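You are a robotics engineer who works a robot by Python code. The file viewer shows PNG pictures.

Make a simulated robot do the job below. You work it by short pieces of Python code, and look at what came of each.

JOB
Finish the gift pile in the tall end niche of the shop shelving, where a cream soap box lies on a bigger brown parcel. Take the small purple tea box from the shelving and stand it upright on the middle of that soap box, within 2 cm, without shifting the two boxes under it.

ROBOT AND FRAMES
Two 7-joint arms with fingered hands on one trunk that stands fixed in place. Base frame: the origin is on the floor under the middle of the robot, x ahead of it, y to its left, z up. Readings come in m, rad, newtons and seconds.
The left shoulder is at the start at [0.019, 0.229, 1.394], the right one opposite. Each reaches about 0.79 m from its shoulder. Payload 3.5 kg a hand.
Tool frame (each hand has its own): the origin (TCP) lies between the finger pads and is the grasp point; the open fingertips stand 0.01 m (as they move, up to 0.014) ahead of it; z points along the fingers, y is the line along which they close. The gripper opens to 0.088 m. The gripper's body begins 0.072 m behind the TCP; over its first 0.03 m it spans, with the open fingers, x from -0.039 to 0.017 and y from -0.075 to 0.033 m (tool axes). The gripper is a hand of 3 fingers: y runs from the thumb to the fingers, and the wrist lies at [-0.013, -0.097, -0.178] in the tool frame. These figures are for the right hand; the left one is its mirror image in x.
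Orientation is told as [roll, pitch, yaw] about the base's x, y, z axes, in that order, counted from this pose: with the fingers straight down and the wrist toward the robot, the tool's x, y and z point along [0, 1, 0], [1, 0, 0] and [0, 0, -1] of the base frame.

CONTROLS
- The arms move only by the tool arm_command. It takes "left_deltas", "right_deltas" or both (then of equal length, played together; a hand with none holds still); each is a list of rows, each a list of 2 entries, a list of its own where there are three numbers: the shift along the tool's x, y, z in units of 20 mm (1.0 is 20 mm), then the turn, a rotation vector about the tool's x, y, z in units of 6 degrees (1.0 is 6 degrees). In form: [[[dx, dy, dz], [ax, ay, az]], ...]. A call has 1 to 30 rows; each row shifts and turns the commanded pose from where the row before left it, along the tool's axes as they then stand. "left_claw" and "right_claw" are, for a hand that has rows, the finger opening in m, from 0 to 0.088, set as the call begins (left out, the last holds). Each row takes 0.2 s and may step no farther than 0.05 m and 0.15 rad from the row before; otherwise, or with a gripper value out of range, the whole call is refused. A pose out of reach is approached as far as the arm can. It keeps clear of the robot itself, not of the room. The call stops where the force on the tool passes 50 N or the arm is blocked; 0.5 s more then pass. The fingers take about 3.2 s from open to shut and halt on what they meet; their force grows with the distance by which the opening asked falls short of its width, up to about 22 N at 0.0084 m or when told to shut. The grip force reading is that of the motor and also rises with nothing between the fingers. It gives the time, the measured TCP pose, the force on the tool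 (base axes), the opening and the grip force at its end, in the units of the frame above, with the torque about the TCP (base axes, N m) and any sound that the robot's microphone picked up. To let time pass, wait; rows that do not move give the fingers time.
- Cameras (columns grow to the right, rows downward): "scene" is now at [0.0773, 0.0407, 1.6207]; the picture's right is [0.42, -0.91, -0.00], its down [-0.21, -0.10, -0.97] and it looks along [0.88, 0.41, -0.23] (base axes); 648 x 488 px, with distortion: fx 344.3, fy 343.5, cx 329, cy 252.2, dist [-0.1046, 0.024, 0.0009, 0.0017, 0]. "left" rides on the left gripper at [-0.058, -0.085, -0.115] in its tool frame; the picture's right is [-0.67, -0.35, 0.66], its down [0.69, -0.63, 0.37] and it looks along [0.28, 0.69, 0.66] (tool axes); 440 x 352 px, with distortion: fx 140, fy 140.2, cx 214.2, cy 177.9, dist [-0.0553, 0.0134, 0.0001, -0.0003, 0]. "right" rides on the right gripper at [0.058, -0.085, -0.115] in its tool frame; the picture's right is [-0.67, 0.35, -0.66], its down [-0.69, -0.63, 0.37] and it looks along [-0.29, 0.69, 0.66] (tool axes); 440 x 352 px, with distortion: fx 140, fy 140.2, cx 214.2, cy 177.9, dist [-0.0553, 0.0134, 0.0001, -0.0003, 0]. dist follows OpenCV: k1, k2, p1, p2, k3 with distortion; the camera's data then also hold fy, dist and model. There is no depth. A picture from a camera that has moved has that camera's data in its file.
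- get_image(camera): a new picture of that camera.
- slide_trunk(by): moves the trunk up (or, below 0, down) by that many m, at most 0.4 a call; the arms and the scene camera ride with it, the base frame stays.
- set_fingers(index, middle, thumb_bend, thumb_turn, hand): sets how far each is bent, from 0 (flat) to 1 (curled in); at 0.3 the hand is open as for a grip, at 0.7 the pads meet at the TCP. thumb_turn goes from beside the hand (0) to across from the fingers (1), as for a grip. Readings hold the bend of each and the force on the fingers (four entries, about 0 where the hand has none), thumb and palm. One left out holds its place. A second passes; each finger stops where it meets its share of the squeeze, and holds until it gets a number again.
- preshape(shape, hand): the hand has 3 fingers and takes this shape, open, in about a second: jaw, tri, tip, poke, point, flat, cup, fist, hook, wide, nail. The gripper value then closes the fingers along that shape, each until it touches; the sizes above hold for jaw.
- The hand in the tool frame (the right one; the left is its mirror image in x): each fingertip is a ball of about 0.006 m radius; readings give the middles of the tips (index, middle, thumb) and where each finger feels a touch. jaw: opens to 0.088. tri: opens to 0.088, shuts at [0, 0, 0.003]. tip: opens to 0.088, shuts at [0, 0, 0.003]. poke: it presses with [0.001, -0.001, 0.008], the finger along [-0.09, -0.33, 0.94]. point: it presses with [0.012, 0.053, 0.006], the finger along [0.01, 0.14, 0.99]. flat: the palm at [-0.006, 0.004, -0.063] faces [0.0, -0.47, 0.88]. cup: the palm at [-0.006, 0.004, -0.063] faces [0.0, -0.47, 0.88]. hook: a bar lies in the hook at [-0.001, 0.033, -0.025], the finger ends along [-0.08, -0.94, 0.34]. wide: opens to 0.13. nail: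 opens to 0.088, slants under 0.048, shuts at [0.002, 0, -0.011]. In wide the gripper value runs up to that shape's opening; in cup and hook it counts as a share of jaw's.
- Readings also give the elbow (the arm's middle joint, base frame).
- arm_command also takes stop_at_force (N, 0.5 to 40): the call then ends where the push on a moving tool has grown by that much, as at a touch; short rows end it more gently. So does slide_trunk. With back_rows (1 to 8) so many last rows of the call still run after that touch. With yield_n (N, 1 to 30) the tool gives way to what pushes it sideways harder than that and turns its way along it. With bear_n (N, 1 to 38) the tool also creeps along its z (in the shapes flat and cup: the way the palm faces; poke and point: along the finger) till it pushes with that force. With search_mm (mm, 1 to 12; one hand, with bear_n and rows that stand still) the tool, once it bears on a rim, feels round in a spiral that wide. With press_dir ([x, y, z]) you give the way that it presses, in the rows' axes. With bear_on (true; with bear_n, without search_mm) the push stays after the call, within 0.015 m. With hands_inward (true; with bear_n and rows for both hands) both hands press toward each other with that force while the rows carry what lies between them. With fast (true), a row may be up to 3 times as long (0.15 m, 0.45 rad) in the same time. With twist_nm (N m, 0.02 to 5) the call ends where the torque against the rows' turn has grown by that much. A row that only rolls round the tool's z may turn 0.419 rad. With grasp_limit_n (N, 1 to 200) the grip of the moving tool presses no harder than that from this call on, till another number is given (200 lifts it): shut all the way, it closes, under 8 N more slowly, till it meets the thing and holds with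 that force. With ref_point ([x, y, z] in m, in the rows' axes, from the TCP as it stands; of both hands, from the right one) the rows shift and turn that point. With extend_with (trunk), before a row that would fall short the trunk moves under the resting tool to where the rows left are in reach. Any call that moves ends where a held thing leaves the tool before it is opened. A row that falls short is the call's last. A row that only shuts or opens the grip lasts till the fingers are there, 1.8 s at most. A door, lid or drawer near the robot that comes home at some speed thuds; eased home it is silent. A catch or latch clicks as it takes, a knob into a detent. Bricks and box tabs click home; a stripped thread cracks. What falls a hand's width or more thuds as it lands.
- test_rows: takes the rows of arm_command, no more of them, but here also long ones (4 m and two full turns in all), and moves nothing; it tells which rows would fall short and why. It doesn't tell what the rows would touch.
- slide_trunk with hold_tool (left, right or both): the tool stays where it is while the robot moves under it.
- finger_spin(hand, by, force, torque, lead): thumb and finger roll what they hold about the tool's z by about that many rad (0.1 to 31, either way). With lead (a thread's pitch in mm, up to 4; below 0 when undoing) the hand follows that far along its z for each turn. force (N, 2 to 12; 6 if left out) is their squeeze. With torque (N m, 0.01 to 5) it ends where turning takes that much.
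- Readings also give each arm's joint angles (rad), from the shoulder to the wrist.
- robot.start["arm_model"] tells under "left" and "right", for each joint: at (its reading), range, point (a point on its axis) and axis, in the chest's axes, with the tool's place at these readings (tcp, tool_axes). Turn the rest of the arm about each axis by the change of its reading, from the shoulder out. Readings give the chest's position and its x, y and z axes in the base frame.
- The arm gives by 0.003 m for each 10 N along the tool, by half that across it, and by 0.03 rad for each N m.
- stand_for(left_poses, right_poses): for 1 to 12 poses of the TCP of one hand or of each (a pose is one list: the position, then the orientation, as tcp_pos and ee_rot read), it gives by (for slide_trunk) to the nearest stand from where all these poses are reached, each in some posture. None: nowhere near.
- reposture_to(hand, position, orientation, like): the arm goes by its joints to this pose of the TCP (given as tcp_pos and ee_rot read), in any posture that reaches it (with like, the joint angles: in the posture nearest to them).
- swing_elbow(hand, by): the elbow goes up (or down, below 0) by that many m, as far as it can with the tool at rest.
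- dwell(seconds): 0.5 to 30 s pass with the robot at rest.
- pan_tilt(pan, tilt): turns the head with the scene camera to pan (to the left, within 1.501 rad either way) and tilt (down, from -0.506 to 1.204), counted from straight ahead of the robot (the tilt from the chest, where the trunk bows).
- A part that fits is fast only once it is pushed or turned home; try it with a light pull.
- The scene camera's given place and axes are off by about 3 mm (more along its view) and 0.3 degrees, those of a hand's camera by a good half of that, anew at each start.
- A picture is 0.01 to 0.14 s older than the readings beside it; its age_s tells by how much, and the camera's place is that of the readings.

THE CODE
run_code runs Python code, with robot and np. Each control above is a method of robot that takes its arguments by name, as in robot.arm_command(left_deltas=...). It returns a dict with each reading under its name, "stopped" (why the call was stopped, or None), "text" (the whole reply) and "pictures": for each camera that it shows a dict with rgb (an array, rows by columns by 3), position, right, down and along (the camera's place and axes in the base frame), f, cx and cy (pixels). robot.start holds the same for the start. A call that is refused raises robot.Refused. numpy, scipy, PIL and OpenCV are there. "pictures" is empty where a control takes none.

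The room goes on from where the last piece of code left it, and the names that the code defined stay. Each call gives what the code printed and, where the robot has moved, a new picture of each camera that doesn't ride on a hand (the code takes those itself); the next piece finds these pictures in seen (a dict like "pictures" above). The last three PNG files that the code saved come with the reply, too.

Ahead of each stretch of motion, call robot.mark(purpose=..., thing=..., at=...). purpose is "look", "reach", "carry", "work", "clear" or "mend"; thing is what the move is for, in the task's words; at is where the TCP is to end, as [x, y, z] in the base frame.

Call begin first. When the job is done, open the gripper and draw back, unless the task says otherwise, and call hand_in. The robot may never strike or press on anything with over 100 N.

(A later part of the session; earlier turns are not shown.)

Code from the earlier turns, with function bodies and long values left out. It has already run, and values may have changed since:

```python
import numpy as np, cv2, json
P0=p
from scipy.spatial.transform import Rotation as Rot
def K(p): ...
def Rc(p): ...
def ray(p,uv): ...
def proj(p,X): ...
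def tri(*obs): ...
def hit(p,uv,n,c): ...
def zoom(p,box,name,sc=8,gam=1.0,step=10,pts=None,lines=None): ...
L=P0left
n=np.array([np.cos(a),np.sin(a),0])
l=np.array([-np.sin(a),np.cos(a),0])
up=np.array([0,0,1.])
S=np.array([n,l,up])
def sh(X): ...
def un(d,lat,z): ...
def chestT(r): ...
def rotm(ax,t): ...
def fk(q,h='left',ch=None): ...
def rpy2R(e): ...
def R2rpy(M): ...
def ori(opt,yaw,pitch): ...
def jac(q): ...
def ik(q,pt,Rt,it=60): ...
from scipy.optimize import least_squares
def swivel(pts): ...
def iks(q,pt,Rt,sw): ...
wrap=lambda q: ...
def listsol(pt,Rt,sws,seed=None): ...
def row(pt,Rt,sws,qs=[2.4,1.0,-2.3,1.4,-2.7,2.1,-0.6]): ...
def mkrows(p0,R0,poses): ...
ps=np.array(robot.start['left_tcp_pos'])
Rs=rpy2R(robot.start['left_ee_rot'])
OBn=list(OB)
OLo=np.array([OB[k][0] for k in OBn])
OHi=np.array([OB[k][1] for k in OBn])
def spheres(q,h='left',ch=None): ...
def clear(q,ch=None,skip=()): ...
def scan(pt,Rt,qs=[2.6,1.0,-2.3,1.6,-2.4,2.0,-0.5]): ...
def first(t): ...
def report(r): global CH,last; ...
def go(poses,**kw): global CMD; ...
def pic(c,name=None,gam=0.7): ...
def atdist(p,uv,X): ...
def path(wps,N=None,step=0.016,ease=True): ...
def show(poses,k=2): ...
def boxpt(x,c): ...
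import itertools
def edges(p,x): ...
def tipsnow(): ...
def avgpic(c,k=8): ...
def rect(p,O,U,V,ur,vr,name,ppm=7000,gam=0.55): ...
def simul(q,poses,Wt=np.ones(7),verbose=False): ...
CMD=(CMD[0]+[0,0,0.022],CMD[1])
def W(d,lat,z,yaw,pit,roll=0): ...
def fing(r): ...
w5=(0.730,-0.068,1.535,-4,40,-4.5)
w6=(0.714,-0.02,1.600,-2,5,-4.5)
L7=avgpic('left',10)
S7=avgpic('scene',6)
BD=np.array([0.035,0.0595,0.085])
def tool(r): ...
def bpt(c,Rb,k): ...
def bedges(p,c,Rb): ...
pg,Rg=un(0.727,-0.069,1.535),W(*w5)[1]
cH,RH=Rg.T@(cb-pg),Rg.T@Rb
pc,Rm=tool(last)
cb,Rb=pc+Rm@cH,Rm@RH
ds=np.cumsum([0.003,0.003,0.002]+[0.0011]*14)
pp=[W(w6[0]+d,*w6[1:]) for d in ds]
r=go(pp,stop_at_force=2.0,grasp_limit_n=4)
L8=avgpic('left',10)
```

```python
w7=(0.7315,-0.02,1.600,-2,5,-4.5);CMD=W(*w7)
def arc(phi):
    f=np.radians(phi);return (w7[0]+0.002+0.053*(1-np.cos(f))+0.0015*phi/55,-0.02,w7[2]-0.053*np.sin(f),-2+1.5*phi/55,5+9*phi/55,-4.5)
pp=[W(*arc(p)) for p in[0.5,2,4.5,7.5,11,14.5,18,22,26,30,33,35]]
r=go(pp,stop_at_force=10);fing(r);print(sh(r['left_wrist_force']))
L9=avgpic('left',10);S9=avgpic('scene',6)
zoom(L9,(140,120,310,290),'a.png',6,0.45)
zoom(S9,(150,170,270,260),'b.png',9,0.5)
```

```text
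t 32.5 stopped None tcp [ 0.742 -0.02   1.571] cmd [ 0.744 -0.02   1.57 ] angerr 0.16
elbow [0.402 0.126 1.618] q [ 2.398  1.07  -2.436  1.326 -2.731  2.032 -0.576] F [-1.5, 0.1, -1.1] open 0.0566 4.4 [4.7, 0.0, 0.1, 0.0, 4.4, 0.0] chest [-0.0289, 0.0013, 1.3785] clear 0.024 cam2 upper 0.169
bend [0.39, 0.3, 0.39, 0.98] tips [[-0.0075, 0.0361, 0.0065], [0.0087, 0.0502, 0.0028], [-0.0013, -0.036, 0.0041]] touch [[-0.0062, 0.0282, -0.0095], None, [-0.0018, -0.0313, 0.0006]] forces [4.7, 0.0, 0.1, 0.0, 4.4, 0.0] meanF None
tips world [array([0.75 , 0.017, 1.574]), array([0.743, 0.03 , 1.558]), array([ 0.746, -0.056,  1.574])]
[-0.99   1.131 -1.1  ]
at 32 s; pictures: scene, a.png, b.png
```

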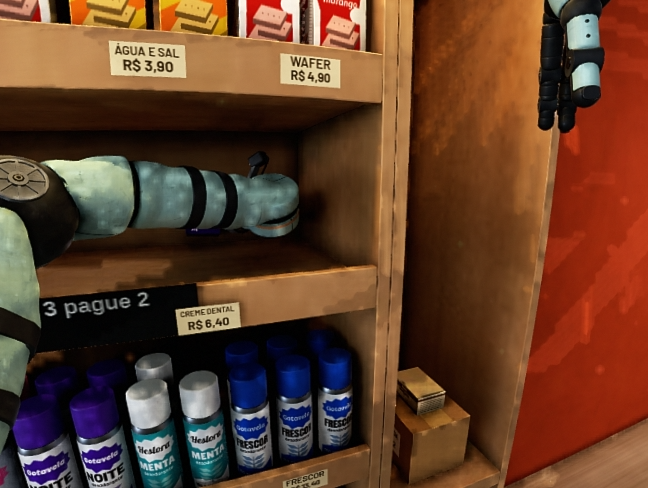

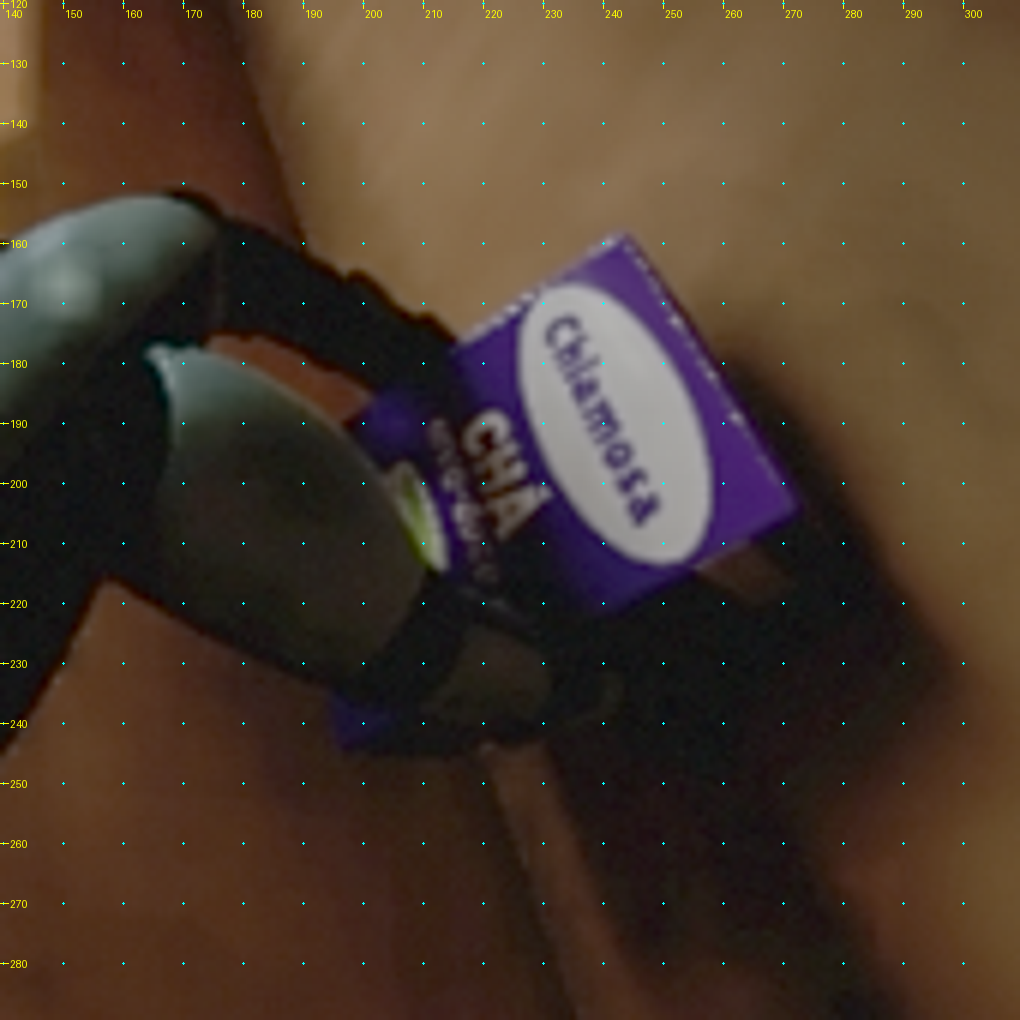

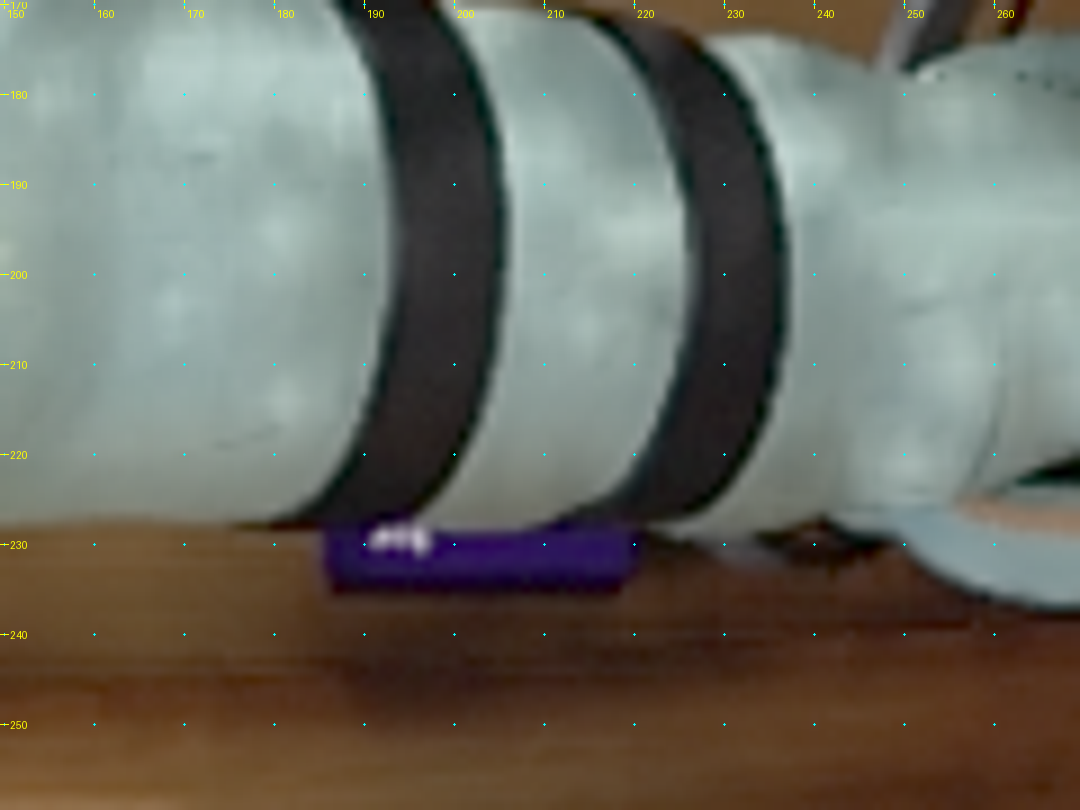

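```python
# fixed hand-camera model in the tool frame
CT=dict(L);CT['position']=np.array([-0.058,-0.085,-0.115])
pc,Rm=tool(last)
Rct=Rot.from_matrix([Rs.T@Rc(L),Rm.T@Rc(L9)]).mean().as_matrix()
CT['right'],CT['down'],CT['along']=Rct.T
print(Rs.T@(L['position']-ps),Rm.T@(L9['position']-pc),Rct.T)
print('tips',proj(CT,robot.start['left_fingertips']))
def lcam(q,r=None):
    pc,Rm=tool(r or last);q=dict(q);q['position']=pc+Rm@CT['position'];q['right'],q['down'],q['along']=(Rm@Rct).T;return q
# face coordinates from the first front view
nrm=lambda p,uv:(lambda c:c[:2]/c[2])(Rc(p).T@ray(p,uv)[1])
H=cv2.getPerspectiveTransform(np.float32([nrm(P0,u) for u in[(182.7,190.7),(219.9,189.7),(223.5,238.2),(187.0,240.5)]]),np.float32([(1,1),(-1,1),(-1,-1),(1,-1)]))
face=lambda uv:(lambda v:v[:2]/v[2])(H@np.r_[nrm(P0,uv),1])
GREEN=face((203.3,223.6));G20=face((195.5,236.7));print(GREEN,G20,face((202.2,200.5)))
def fitbox(pts_,lines_,c0,R0,extra=None):
    def f(x):
        c=c0+x[:3];Rb=Rot.from_rotvec(x[3:]).as_matrix()@R0;e=[]
        for p,k,uv,w in pts_:e+=list((proj(p,bpt(c,Rb,k))[0]-uv)*w)
        for p,k1,k2,uv,w in lines_:
            o,d=ray(p,uv);nn=np.cross(bpt(c,Rb,k1)-o,bpt(c,Rb,k2)-o);e.append(w*p['f']*nn@d/np.linalg.norm(nn))
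        if extra:e+=extra(c,Rb)
        return np.array(e)
    s=least_squares(f,np.zeros(6));c=c0+s.x[:3];Rb=Rot.from_rotvec(s.x[3:]).as_matrix()@R0
    print('centre',sh(c),'yaw,lean back,roll',Rot.from_matrix(S@Rb).as_euler('ZYX',degrees=True),'res',s.fun.round(1));return c,Rb
def touchc(c,Rb):
    pc,Rm=tool(last);e=[]
    for t,sg in zip(last['left_touch'],(1,1,-1)):
        if t is not None:e.append(((Rb.T@(pc+Rm@t-c))[1]-sg*BD[1]/2)*700)
    return e
Lc=lcam(L9)
for h in(0.080,0.083):
    BD=np.array([0.035,0.0595,h])
    cb,Rb=fitbox([(Lc,(-1,1,1),(243.8,157.8),1),(Lc,(-1,-1,1),(272.8,204.3),1),(Lc,(-1,*GREEN),(209,206.5),1),(S9,(-1,*G20),(194-2.3,229.3-.8),.6),(S9,(1,-1,-1),(218.5-2.3,235.5-.8),.6),(S9,(1,1,-1),(186.5-2.3,235.3-.8),.6)],
     [(Lc,(-1,1,1),(-1,1,-1),(216,175.5),1),(Lc,(-1,1,1),(-1,1,-1),(198.5,188.5),1),(Lc,(-1,-1,1),(-1,-1,-1),(245,219.8),1)],un(0.745,-0.02,1.565),rotm(l,0.35)@S.T,touchc)
    for k in[(1,1,1),(1,-1,1),(1,1,-1),(1,-1,-1),(-1,1,-1),(-1,-1,-1)]:print('  ',k,sh(bpt(cb,Rb,k)))
    print('tips in box',[Rb.T@(t-cb) for t in tipsnow()])
zoom(Lc,(140,120,310,290),'a.png',6,0.45,lines=bedges(Lc,cb,Rb))
```

```text
[-0.059 -0.086 -0.114] [-0.059 -0.085 -0.117] [[-0.67  -0.349  0.655]
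 [ 0.685 -0.63   0.365]
 [ 0.286  0.694  0.661]]
tips [[210.123 173.477]
 [203.426 180.475]
 [242.453 248.235]]
[ 0.045 -0.352] [ 0.527 -0.867] [0.005 0.585]
centre [ 0.752 -0.021  1.573] yaw,lean back,roll [ 2.494 20.423  3.411] res [-1.3  0.7 -0.2  0.5  0.9 -1.3  0.2 -0.9  0.6 -0.8  0.1 -0.4  0.5 -0.6  0.1  0.4 -0. ]
   (1, 1, 1) [0.781 0.008 1.606]
   (1, -1, 1) [ 0.783 -0.051  1.603]
   (1, 1, -1) [0.753 0.012 1.531]
   (1, -1, -1) [ 0.755 -0.048  1.528]
   (-1, 1, -1) [0.721 0.01  1.544]
   (-1, -1, -1) [ 0.722 -0.049  1.54 ]
tips in box [array([-0.001,  0.037, -0.001]), array([-0.001,  0.05 , -0.019]), array([-0.007, -0.035,  0.   ])]
centre [ 0.752 -0.021  1.573] yaw,lean back,roll [ 2.091 18.81   3.91 ] res [-0.7 -0.   0.1  0.3  0.2 -0.8 -0.  -0.1  0.4 -0.2 -0.1  0.   0.6 -0.2 -0.   0.2 -0.1]
   (1, 1, 1) [0.781 0.007 1.608]
   (1, -1, 1) [ 0.782 -0.052  1.604]
   (1, 1, -1) [0.754 0.012 1.53 ]
   (1, -1, -1) [ 0.755 -0.047  1.526]
   (-1, 1, -1) [0.721 0.011 1.541]
   (-1, -1, -1) [ 0.722 -0.049  1.537]
tips in box [array([-0.001,  0.037, -0.001]), array([-0.002,  0.049, -0.02 ]), array([-0.008, -0.035,  0.001])]
at 32 s; pictures: a.png
```

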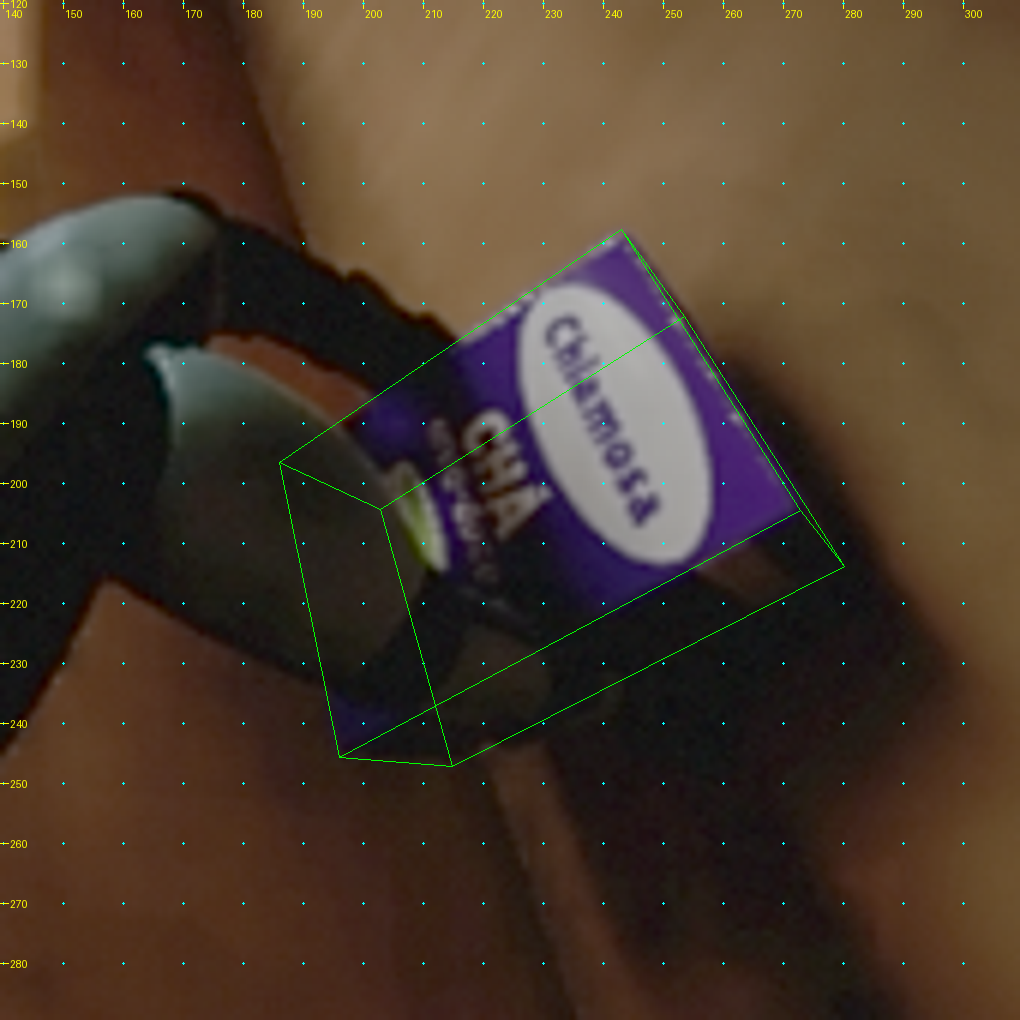

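```python
wa=np.array(arc(35));wb=np.array((0.7555,-0.02,1.560,-1.5,14,-4.5))
pp=[W(*(wa+(wb-wa)*np.array([t,t,t**0.85,t,t,t]))) for t in(0.1,0.26,0.44,0.62,0.78,0.91,1.0)]
r=go(pp,stop_at_force=6);fing(r);print(sh(r['left_wrist_force']))
L10=lcam(avgpic('left',10));S10=avgpic('scene',6)
zoom(L10,(140,120,310,290),'a.png',6,0.45)
zoom(S10,(150,170,270,260),'b.png',9,0.5)
```

```text
t 34.3 stopped None tcp [ 0.752 -0.02   1.563] cmd [ 0.755 -0.02   1.56 ] angerr 0.2
elbow [0.409 0.121 1.61 ] q [ 2.354  1.066 -2.409  1.26  -2.686  1.993 -0.62 ] F [-1.9, -0.9, 0.8] open 0.0566 4.8 [4.6, 0.0, 0.1, 0.0, 4.8, 0.0] chest [-0.0292, 0.0009, 1.3786] clear 0.018 fi back 0.171
bend [0.39, 0.3, 0.39, 0.98] tips [[-0.0075, 0.0361, 0.0065], [0.0087, 0.0502, 0.0028], [-0.0012, -0.0352, 0.0037]] touch [[-0.0059, 0.028, -0.0094], None, [-0.0023, -0.0308, 0.0001]] forces [4.6, 0.0, 0.1, 0.0, 4.8, 0.0] meanF None
tips world [array([0.76 , 0.016, 1.566]), array([0.753, 0.029, 1.55 ]), array([ 0.756, -0.055,  1.566])]
[-1.98   0.707  0.8  ]
at 34 s; pictures: scene, a.png, b.png
```

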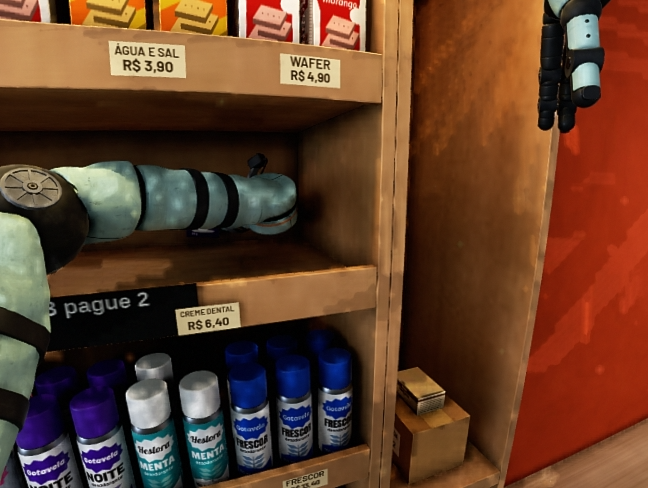

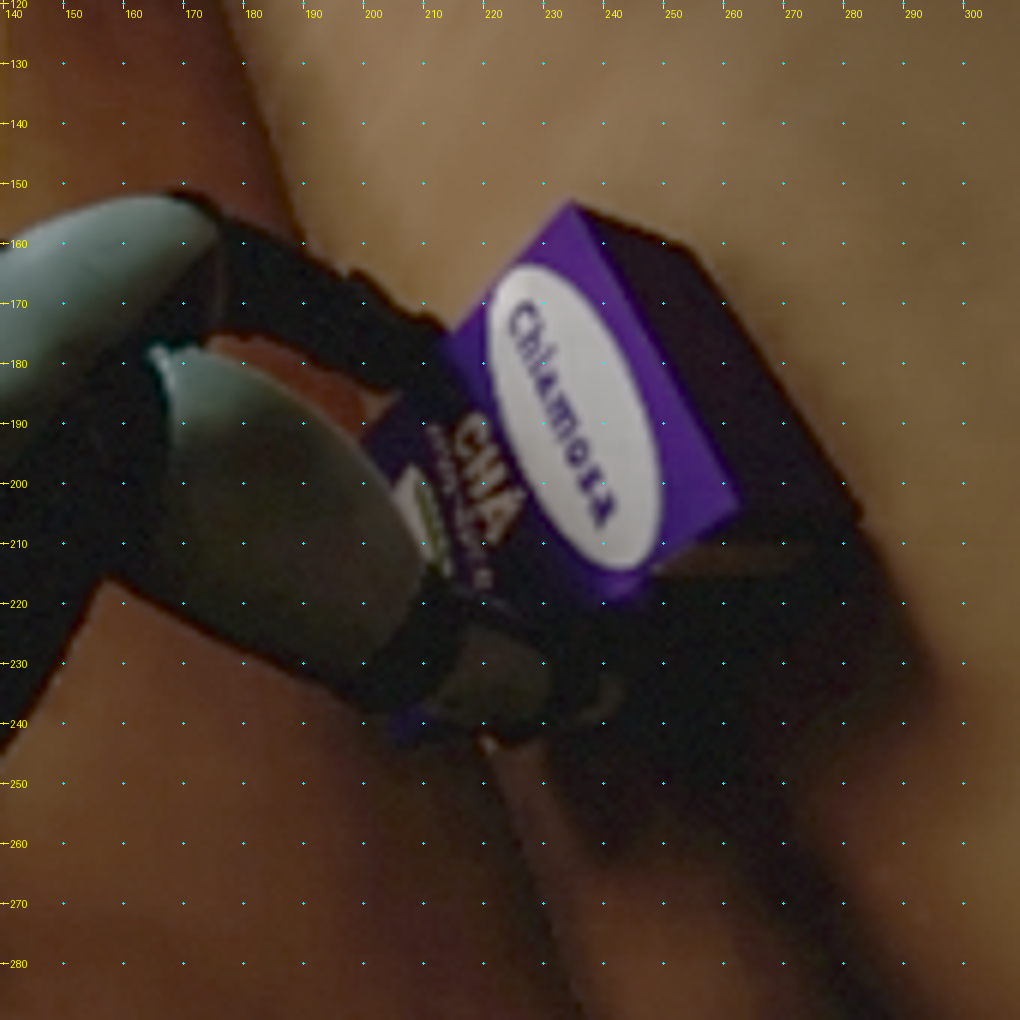

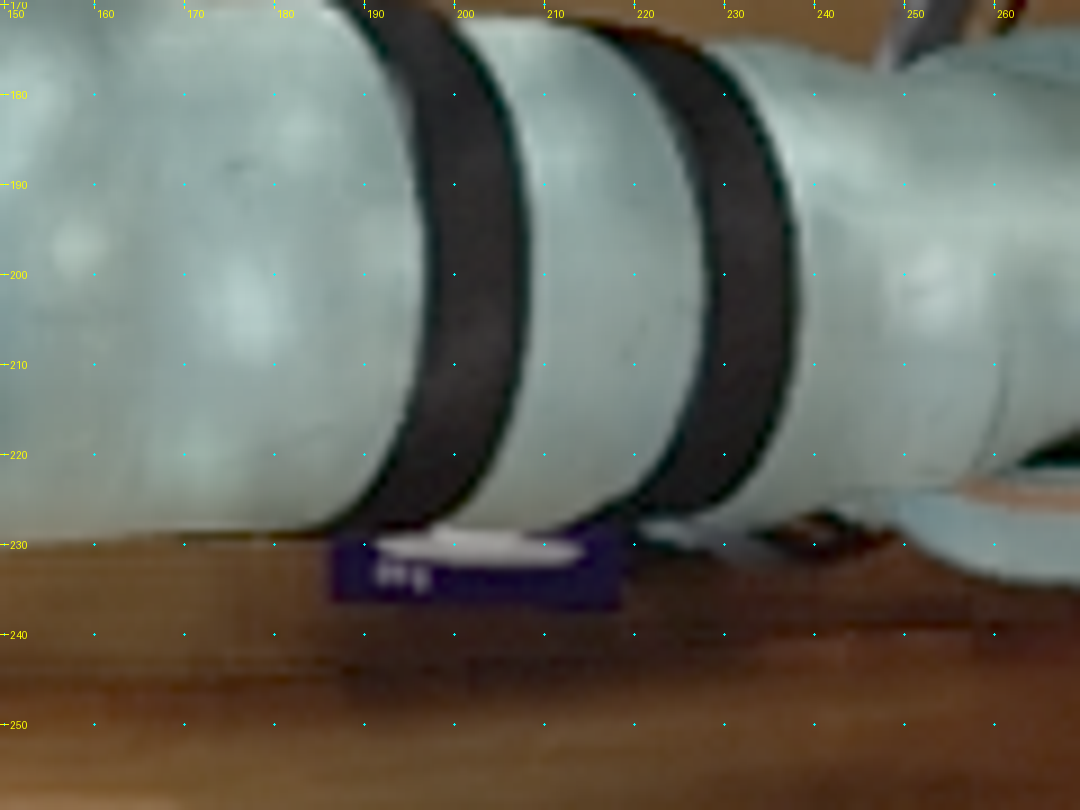

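```python
cb,Rb=fitbox([(L10,(-1,1,1),(234.5,152.5),1),(L10,(-1,-1,1),(262.8,203.8),1),(L10,(1,1,1),(254.3,160.3),1),(L10,(1,-1,1),(283.8,205),1),(L10,(-1,*GREEN),(210.3,206),1),(S10,(-1,*G20),(194.3-2.3,233.5-.8),.6),(S10,(-1,-1,-1),(218.5-2.3,237.5-.8),.6),(S10,(-1,1,-1),(186.2-2.3,236.5-.8),.6)],
     [(L10,(-1,1,1),(-1,1,-1),(215,174),1),(L10,(-1,1,1),(-1,1,-1),(200.5,191),1)],un(0.76,-0.02,1.565),S.T,touchc)
lean=Rot.from_matrix(S@Rb).as_euler('ZYX',degrees=True)[1]
if abs(lean)<6:
    robot.mark(purpose='mend',thing='small purple tea box (firm up the grip)',at=list(last['left_tcp_pos']))
    r=robot.set_fingers(middle=0.6,hand='left');report(r);fing(r)
L11=lcam(avgpic('left',10));S11=avgpic('scene',6)
zoom(L11,(140,120,310,290),'a.png',6,0.45,lines=bedges(L11,cb,Rb))
zoom(S11,(150,170,270,260),'b.png',9,0.5)
```

```text
centre [ 0.763 -0.02   1.569] yaw,lean back,roll [2.431 0.876 5.5  ] res [-0.9 -0.2  0.3 -0.1  0.1  0.5  0.3  0.6  0.6  0.5 -0.4 -0.2  0.2 -0.6 -0.4 -0.3 -0.2 -0.4 -0.5 -0.4]
t 35.5 stopped None tcp [ 0.752 -0.02   1.563] cmd [ 0.755 -0.02   1.56 ] angerr 0.2
elbow [0.409 0.121 1.61 ] q [ 2.354  1.066 -2.409  1.262 -2.686  1.993 -0.62 ] F [-0.9, -0.3, -0.7] open 0.0573 4.4 [5.1, 0.1, 0.1, 0.0, 4.7, 0.1] chest [-0.0293, 0.0012, 1.3785] clear 0.018 fi back 0.171
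bend [0.39, 0.41, 0.39, 0.98] tips [[-0.0075, 0.0361, 0.0065], [0.0102, 0.0375, 0.0035], [-0.0015, -0.0355, 0.0024]] touch [[-0.0066, 0.0278, -0.0087], None, [-0.0022, -0.032, -0.0003]] forces [5.1, 0.1, 0.1, 0.0, 4.7, 0.1] meanF [-1.44, -0.87, 0.18]
tips world [array([0.761, 0.017, 1.566]), array([0.753, 0.017, 1.55 ]), array([ 0.755, -0.055,  1.567])]
at 35 s; pictures: scene, a.png, b.png
```

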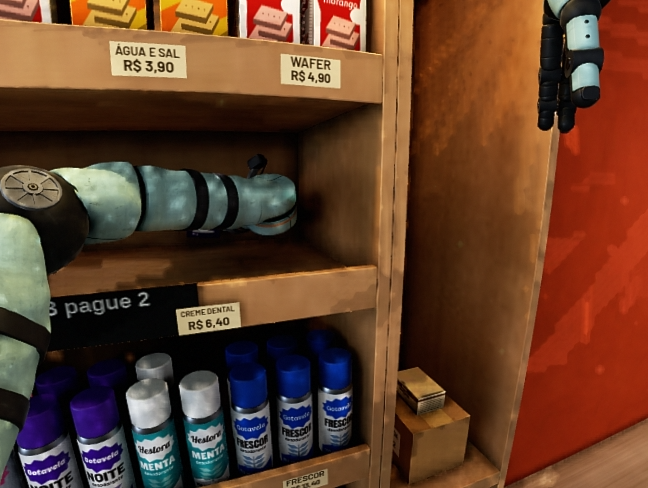

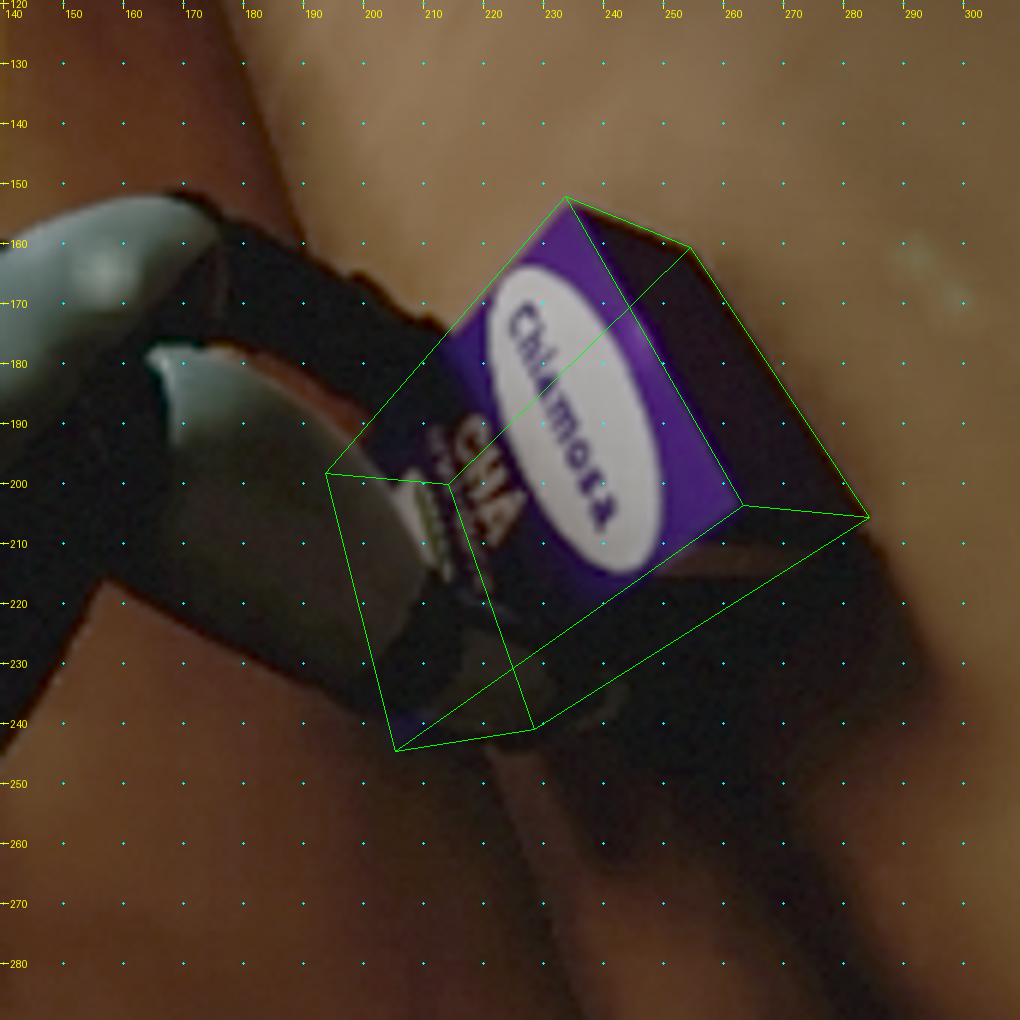

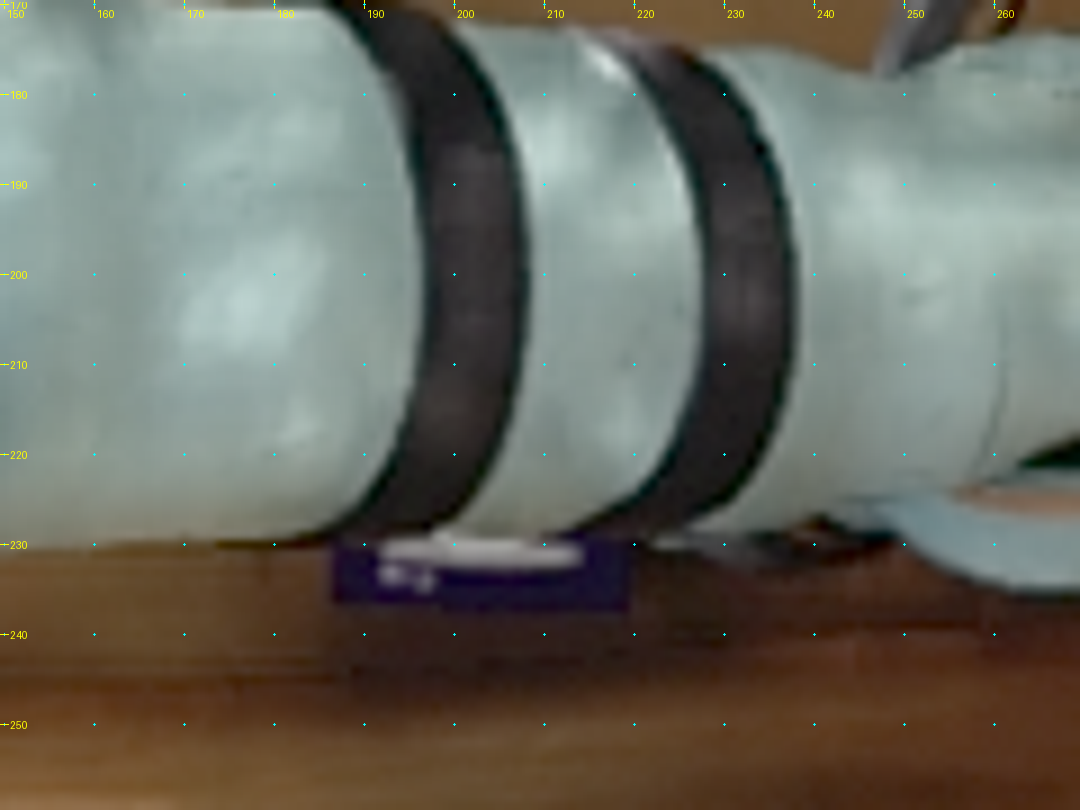

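```python
pc,Rm=tool(last);cH,RH=Rm.T@(cb-pc),Rm.T@Rb;print(cH,RH)
def boxclear(p,Rr):
    G=np.array([sh(bpt(p+Rr@cH,Rr@RH,k)) for k in itertools.product(np.linspace(-1,1,5),repeat=3)])
    D=np.maximum(OLo[None]-G[:,None],G[:,None]-OHi[None]);d=np.linalg.norm(np.maximum(D,0),axis=2).min(0);return d.min().round(3),OBn[d.argmin()]
wout=[tuple(wb),(0.68,-0.027,1.571,-4,14,-4),(0.59,-0.046,1.580,-14,14,-1),(0.51,-0.07,1.592,-27,13,0),(0.44,-0.10,1.599,-38,13,0),(0.375,-0.16,1.585,-47,14,0),(0.355,-0.27,1.50,-52,14,-2),(0.385,-0.36,1.42,-50,14,-5),(0.44,-0.372,1.385,-45,13,-8)]
pp=path(wout,N=30)
q=np.array(last['left_joint angles'])
for P in pp:
    q=simul(q,[P],verbose=True);print('        box',*boxclear(*P))
rows=mkrows(*CMD,pp);print(max(np.linalg.norm(r[0])*0.02 for r in rows),max(np.linalg.norm(r[1])*np.radians(6) for r in rows))
p2=path([wout[-1],(0.52,-0.372,1.34,-36,13,-10),(0.545,-0.368,1.30,-33,13,-10)],N=5);simul(q,p2,verbose=True)
print(robot.test_rows(left_deltas=mkrows(*CMD,pp[1::2]+p2))['text'])
```

```text
[-0.008 -0.     0.009] [[-0.23  -0.154 -0.961]
 [ 0.048  0.984 -0.169]
 [ 0.972 -0.085 -0.219]]
   [ 0.743 -0.021  1.562] sw 44 el [0.404 0.124 1.613] wr [ 0.566 -0.113  1.6  ] [ 2.373  1.072 -2.417  1.302 -2.689  2.014 -0.612] 0.0000 0.03 cam2 upper 0.17
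        box 0.007 back
   [ 0.727 -0.022  1.565] sw 43 el [0.398 0.13  1.621] wr [ 0.55  -0.113  1.602] [ 2.42   1.079 -2.435  1.371 -2.697  2.054 -0.608] 0.0000 0.028 cam2 upper 0.168
        box 0.021 floor
   [ 0.709 -0.024  1.567] sw 43 el [0.39  0.136 1.629] wr [ 0.531 -0.113  1.605] [ 2.473  1.086 -2.454  1.447 -2.704  2.094 -0.605] 0.0000 0.025 cam2 upper 0.166
        box 0.024 floor
   [ 0.69  -0.026  1.57 ] sw 42 el [0.382 0.143 1.637] wr [ 0.51  -0.112  1.607] [ 2.529  1.091 -2.47   1.527 -2.709  2.135 -0.603] 0.0000 0.023 cam2 upper 0.163
        box 0.026 floor
   [ 0.668 -0.029  1.572] sw 42 el [0.373 0.15  1.645] wr [ 0.486 -0.111  1.609] [ 2.587  1.094 -2.484  1.611 -2.713  2.174 -0.601] 0.0000 0.02 fa-0.2 upper 0.16
        box 0.029 floor
   [ 0.645 -0.033  1.575] sw 41 el [0.364 0.159 1.652] wr [ 0.46  -0.109  1.61 ] [ 2.647  1.1   -2.492  1.704 -2.717  2.203 -0.601] 0.0000 0.02 cam2 upper 0.158
        box 0.03 floor
   [ 0.621 -0.038  1.577] sw 41 el [0.354 0.168 1.659] wr [ 0.432 -0.104  1.611] [ 2.709  1.109 -2.492  1.8   -2.72   2.221 -0.603] 0.0000 0.019 cam2 upper 0.157
        box 0.032 floor
   [ 0.596 -0.045  1.579] sw 41 el [0.345 0.178 1.664] wr [ 0.403 -0.099  1.612] [ 2.767  1.118 -2.482  1.892 -2.718  2.234 -0.606] 0.0000 0.018 cam2 upper 0.155
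        box 0.035 floor
   [ 0.57  -0.051  1.583] sw 41 el [0.336 0.187 1.669] wr [ 0.373 -0.093  1.614] [ 2.822  1.127 -2.461  1.974 -2.71   2.244 -0.608] 0.0000 0.016 cam2 upper 0.154
        box 0.038 floor
   [ 0.543 -0.059  1.587] sw 40 el [0.329 0.196 1.672] wr [ 0.344 -0.085  1.616] [ 2.871  1.14  -2.428  2.053 -2.701  2.244 -0.607] 0.0000 0.022 cam2 upper 0.145
        box 0.042 floor
   [ 0.516 -0.068  1.591] sw 40 el [0.322 0.204 1.674] wr [ 0.316 -0.078  1.619] [ 2.911  1.151 -2.382  2.12  -2.682  2.241 -0.607] 0.0000 0.034 hb2 lip 0.131
        box 0.046 floor
   [ 0.489 -0.078  1.595] sw 39 el [0.316 0.209 1.677] wr [ 0.288 -0.072  1.622] [ 2.939  1.153 -2.322  2.171 -2.648  2.237 -0.607] 0.0000 0.045 palm lip 0.118
        box 0.032 lip
   [ 0.461 -0.089  1.598] sw 37 el [0.311 0.21  1.679] wr [ 0.261 -0.068  1.625] [ 2.955  1.147 -2.25   2.209 -2.607  2.23  -0.604] 0.0000 0.053 fi2 lip 0.103
        box 0.024 lip
   [ 0.434 -0.104  1.599] sw 35 el [0.306 0.204 1.683] wr [ 0.236 -0.069  1.627] [ 2.952  1.124 -2.173  2.229 -2.564  2.223 -0.588] 0.0000 0.049 mi lip 0.086
        box 0.025 lip
   [ 0.406 -0.123  1.596] sw 32 el [0.3   0.19  1.689] wr [ 0.211 -0.075  1.625] [ 2.928  1.075 -2.086  2.232 -2.516  2.216 -0.558] 0.0000 0.043 mi lip 0.07
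        box 0.026 lip
   [ 0.383 -0.146  1.589] sw 30 el [0.294 0.17  1.693] wr [ 0.191 -0.088  1.62 ] [ 2.889  1.011 -2.01   2.216 -2.481  2.205 -0.521] 0.0000 0.039 mi lip 0.046
        box 0.026 lip
   [ 0.372 -0.169  1.581] sw 29 el [0.293 0.147 1.695] wr [ 0.182 -0.104  1.612] [ 2.839  0.95  -1.967  2.187 -2.476  2.188 -0.478] 0.0000 0.036 mi lip 0.026
        box 0.023 lip
   [ 0.365 -0.194  1.566] sw 29 el [0.293 0.121 1.693] wr [ 0.177 -0.124  1.597] [ 2.776  0.881 -1.936  2.16  -2.489  2.171 -0.417] 0.0000 0.028 mi lip 0.013
        box 0.022 lip
   [ 0.36  -0.219  1.545] sw 30 el [0.294 0.091 1.688] wr [ 0.174 -0.145  1.577] [ 2.706  0.805 -1.915  2.13  -2.51   2.158 -0.348] 0.0000 0.025 mi lip 0.017
        box 0.028 lip
   [ 0.356 -0.244  1.523] sw 30 el [0.295 0.061 1.679] wr [ 0.172 -0.167  1.556] [ 2.638  0.726 -1.905  2.088 -2.536  2.148 -0.284] 0.0000 0.026 fi lip 0.037
        box 0.032 div
   [ 0.355 -0.267  1.502] sw 31 el [0.295 0.033 1.669] wr [ 0.171 -0.189  1.536] [ 2.576  0.65  -1.903  2.033 -2.559  2.14  -0.236] 0.0000 0.028 fi div 0.062
        box 0.036 div
   [ 0.357 -0.291  1.484] sw 32 el [0.294 0.008 1.656] wr [ 0.172 -0.213  1.518] [ 2.518  0.577 -1.909  1.96  -2.58   2.128 -0.204] 0.0000 0.027 fi div 0.077
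        box 0.048 div
   [ 0.362 -0.315  1.465] sw 32 el [ 0.295 -0.016  1.64 ] wr [ 0.177 -0.238  1.501] [ 2.456  0.508 -1.919  1.872 -2.6    2.111 -0.183] 0.0000 0.035 fi div 0.08
        box 0.06 div
   [ 0.369 -0.336  1.448] sw 33 el [ 0.296 -0.036  1.624] wr [ 0.183 -0.261  1.485] [ 2.398  0.45  -1.93   1.784 -2.618  2.091 -0.169] 0.0000 0.037 fi2 div 0.084
        box 0.07 div
   [ 0.377 -0.351  1.433] sw 34 el [ 0.298 -0.051  1.609] wr [ 0.191 -0.279  1.47 ] [ 2.346  0.407 -1.941  1.71  -2.632  2.073 -0.156] 0.0000 0.038 fi2 div 0.093
        box 0.079 div
   [ 0.385 -0.36   1.419] sw 35 el [ 0.302 -0.06   1.597] wr [ 0.199 -0.29   1.458] [ 2.305  0.382 -1.95   1.662 -2.644  2.06  -0.141] 0.0000 0.039 fi2 div 0.101
        box 0.084 div
   [ 0.397 -0.365  1.408] sw 36 el [ 0.307 -0.066  1.586] wr [ 0.21  -0.299  1.448] [ 2.267  0.369 -1.963  1.621 -2.655  2.049 -0.126] 0.0000 0.037 fi2 div 0.111
        box 0.083 rwall
   [ 0.412 -0.369  1.399] sw 36 el [ 0.313 -0.071  1.576] wr [ 0.223 -0.307  1.439] [ 2.229  0.362 -1.976  1.576 -2.665  2.038 -0.114] 0.0000 0.036 fi2 div 0.121
        box 0.074 rwall
   [ 0.427 -0.371  1.391] sw 37 el [ 0.319 -0.074  1.567] wr [ 0.237 -0.314  1.432] [ 2.196  0.358 -1.989  1.535 -2.673  2.027 -0.103] 0.0000 0.036 fi2 div 0.132
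        box 0.069 rwall
   [ 0.44  -0.372  1.385] sw 38 el [ 0.324 -0.076  1.56 ] wr [ 0.248 -0.319  1.426] [ 2.169  0.358 -1.999  1.503 -2.68   2.019 -0.094] 0.0000 0.036 fi2 div 0.139
        box 0.069 rwall
0.034048824738041106 0.0811783111112791
   [ 0.461 -0.372  1.379] sw 38 el [ 0.331 -0.078  1.55 ] wr [ 0.268 -0.327  1.421] [ 2.132  0.359 -2.012  1.442 -2.679  2.007 -0.099] 0.0000 0.036 fi2 div 0.145
   [ 0.49  -0.372  1.364] sw 39 el [ 0.339 -0.083  1.532] wr [ 0.295 -0.338  1.407] [ 2.071  0.349 -2.031  1.347 -2.68   1.988 -0.1  ] 0.0000 0.036 fi2 div 0.151
   [ 0.516 -0.372  1.343] sw 40 el [ 0.346 -0.089  1.51 ] wr [ 0.32  -0.348  1.387] [ 2.     0.326 -2.05   1.24  -2.685  1.967 -0.098] 0.0000 0.03 fa-0.2 lip 0.157
   [ 0.535 -0.37   1.319] sw 40 el [ 0.35  -0.095  1.487] wr [ 0.338 -0.354  1.364] [ 1.932  0.3   -2.068  1.156 -2.694  1.949 -0.088] 0.0000 0.023 fa-0.2 lip 0.163
   [ 0.545 -0.368  1.3  ] sw 41 el [ 0.353 -0.098  1.471] wr [ 0.347 -0.356  1.344] [ 1.885  0.282 -2.079  1.11  -2.704  1.938 -0.072] 0.0000 0.016 mi soap 0.167
every row is in reach
left fingertips at the last pose, as now bent (base frame): [[0.642, 0.161, 1.3], [0.635, 0.158, 1.284], [0.656, 0.09, 1.308]]
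at 35 s; pictures: scene
```

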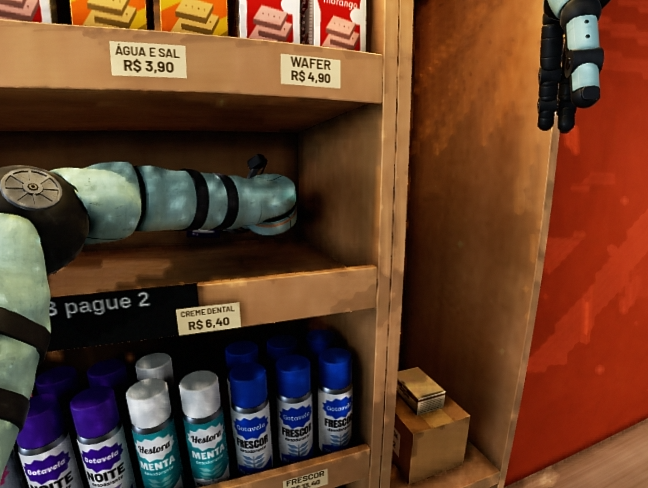

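```python
robot.mark(purpose='carry',thing='small purple tea box',at=un(0.545,-0.368,1.30).tolist())
wA=(0.56,-0.054,1.583,-18,14,0)
pp=path([tuple(wb),(0.68,-0.027,1.570,-4,14,-4),wA],N=13)
r=go(pp,grasp_limit_n=8);fing(r)
L12=lcam(avgpic('left',8))
pc,Rm=tool(last)
zoom(L12,(140,120,310,290),'a.png',6,0.5,lines=bedges(L12,pc+Rm@cH,Rm@RH))
```

```text
t 38.5 stopped None tcp [ 0.557 -0.055  1.582] cmd [ 0.56  -0.054  1.583] angerr 0.28
elbow [0.328 0.191 1.672] q [ 2.848  1.121 -2.454  2.011 -2.704  2.258 -0.616] F [0.3, -0.3, -1.0] open 0.0567 5.3 [3.1, 2.0, 0.0, 0.1, 5.1, 0.1] chest [-0.0285, 0.0, 1.3793] clear 0.016 cam2 upper 0.153
bend [0.4, 0.43, 0.41, 0.98] tips [[-0.0058, 0.0343, 0.0061], [0.0084, 0.0358, 0.0037], [-0.0015, -0.0355, 0.0024]] touch [[-0.0061, 0.028, -0.0089], [0.0098, 0.0302, 0.0053], [-0.0033, -0.0321, 0.0012]] forces [3.1, 2.0, 0.0, 0.1, 5.1, 0.1] meanF None
tips world [array([ 0.575, -0.025,  1.586]), array([ 0.57 , -0.021,  1.573]), array([ 0.548, -0.089,  1.583])]
at 38 s; pictures: scene, a.png
```

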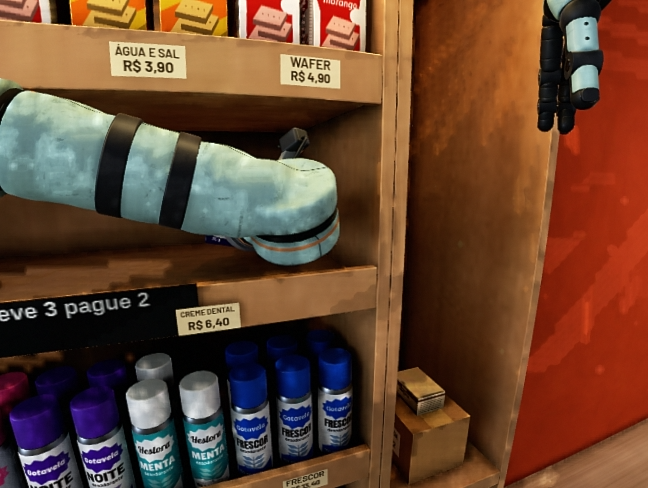

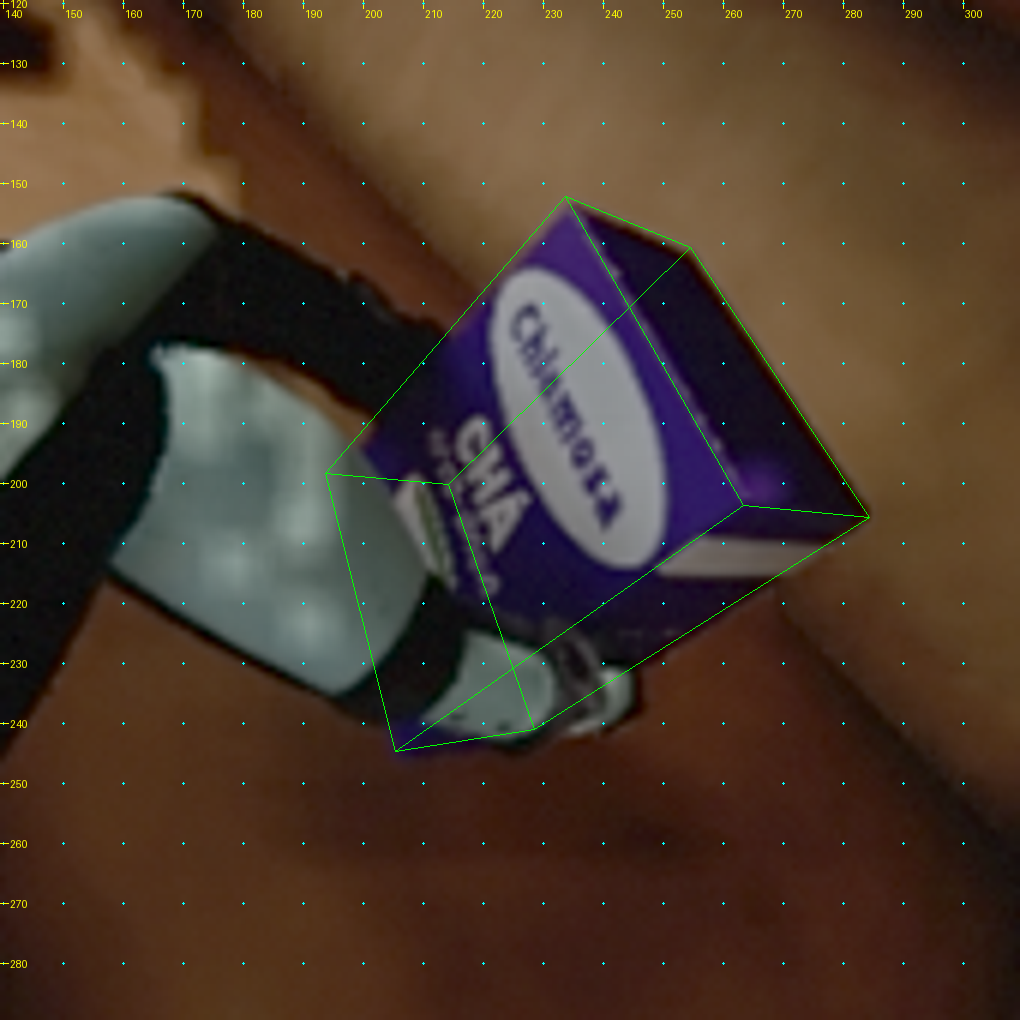

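```python
wB=(0.47,-0.372,1.385,-42,13,-9)
pp=path([wA,(0.51,-0.07,1.592,-27,13,0),(0.44,-0.10,1.599,-38,13,0),(0.372,-0.152,1.580,-47,14,0),(0.355,-0.25,1.50,-52,14,-2),(0.39,-0.355,1.425,-50,14,-5),wB],N=30)
q=np.array(last['left_joint angles']);cl=[]
for P in pp:
    q=simul(q,[P]);c=clear(q);cl.append((c[0],c[3],boxclear(*P)[0]))
cl=np.array(cl);print(cl.min(0))
P=pp[-1];print('soap in hand camera',proj(CT,[P[1].T@(un(d,y,1.262)-P[0]) for d in(0.508,0.596) for y in(-0.342,-0.402)]))
t=robot.test_rows(left_deltas=mkrows(*CMD,pp))['text'];print(t)
if t.startswith('every') and cl.min()>0.015:
    robot.mark(purpose='carry',thing='small purple tea box',at=un(0.545,-0.368,1.30).tolist())
    r=go(pp);fing(r)
    L13=lcam(avgpic('left',8));S13=avgpic('scene',6);R13=avgpic('right',8);r13=r
    zoom(L13,(0,0,440,352),'l.png',3,0.6,step=40)
    zoom(R13,(100,100,220,220),'c.png',9,0.7)
    zoom(S13,(340,300,520,488),'b.png',6,0.7)
```

```text
[0.019 0.026 0.021]
soap in hand camera [[177.894 219.092]
 [201.222 243.432]
 [202.339 197.821]
 [220.802 216.318]]
every row is in reach
left fingertips at the last pose, as now bent (base frame): [[0.598, 0.104, 1.385], [0.592, 0.101, 1.371], [0.6, 0.033, 1.392]]
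t 45.5 stopped None tcp [ 0.468 -0.372  1.386] cmd [ 0.47  -0.372  1.385] angerr 0.13
elbow [ 0.318 -0.076  1.562] q [ 2.199  0.34  -2.096  1.435 -2.545  1.913 -0.033] F [-0.6, 0.3, -0.5] open 0.0567 5.3 [3.2, 2.0, 0.0, 0.0, 5.0, 0.0] chest [-0.0257, -0.0002, 1.3784] clear 0.037 fi2 div 0.134
bend [0.4, 0.43, 0.41, 0.98] tips [[-0.0058, 0.0343, 0.0061], [0.0084, 0.0358, 0.0037], [-0.0015, -0.0355, 0.0024]] touch [[-0.0058, 0.0271, -0.0091], [0.01, 0.0296, 0.005], [-0.0027, -0.0316, 0.0007]] forces [3.2, 2.0, 0.0, 0.0, 5.0, 0.0] meanF None
tips world [array([ 0.496, -0.35 ,  1.385]), array([ 0.491, -0.347,  1.371]), array([ 0.448, -0.4  ,  1.392])]
at 46 s; pictures: scene, l.png, c.png, b.png
```

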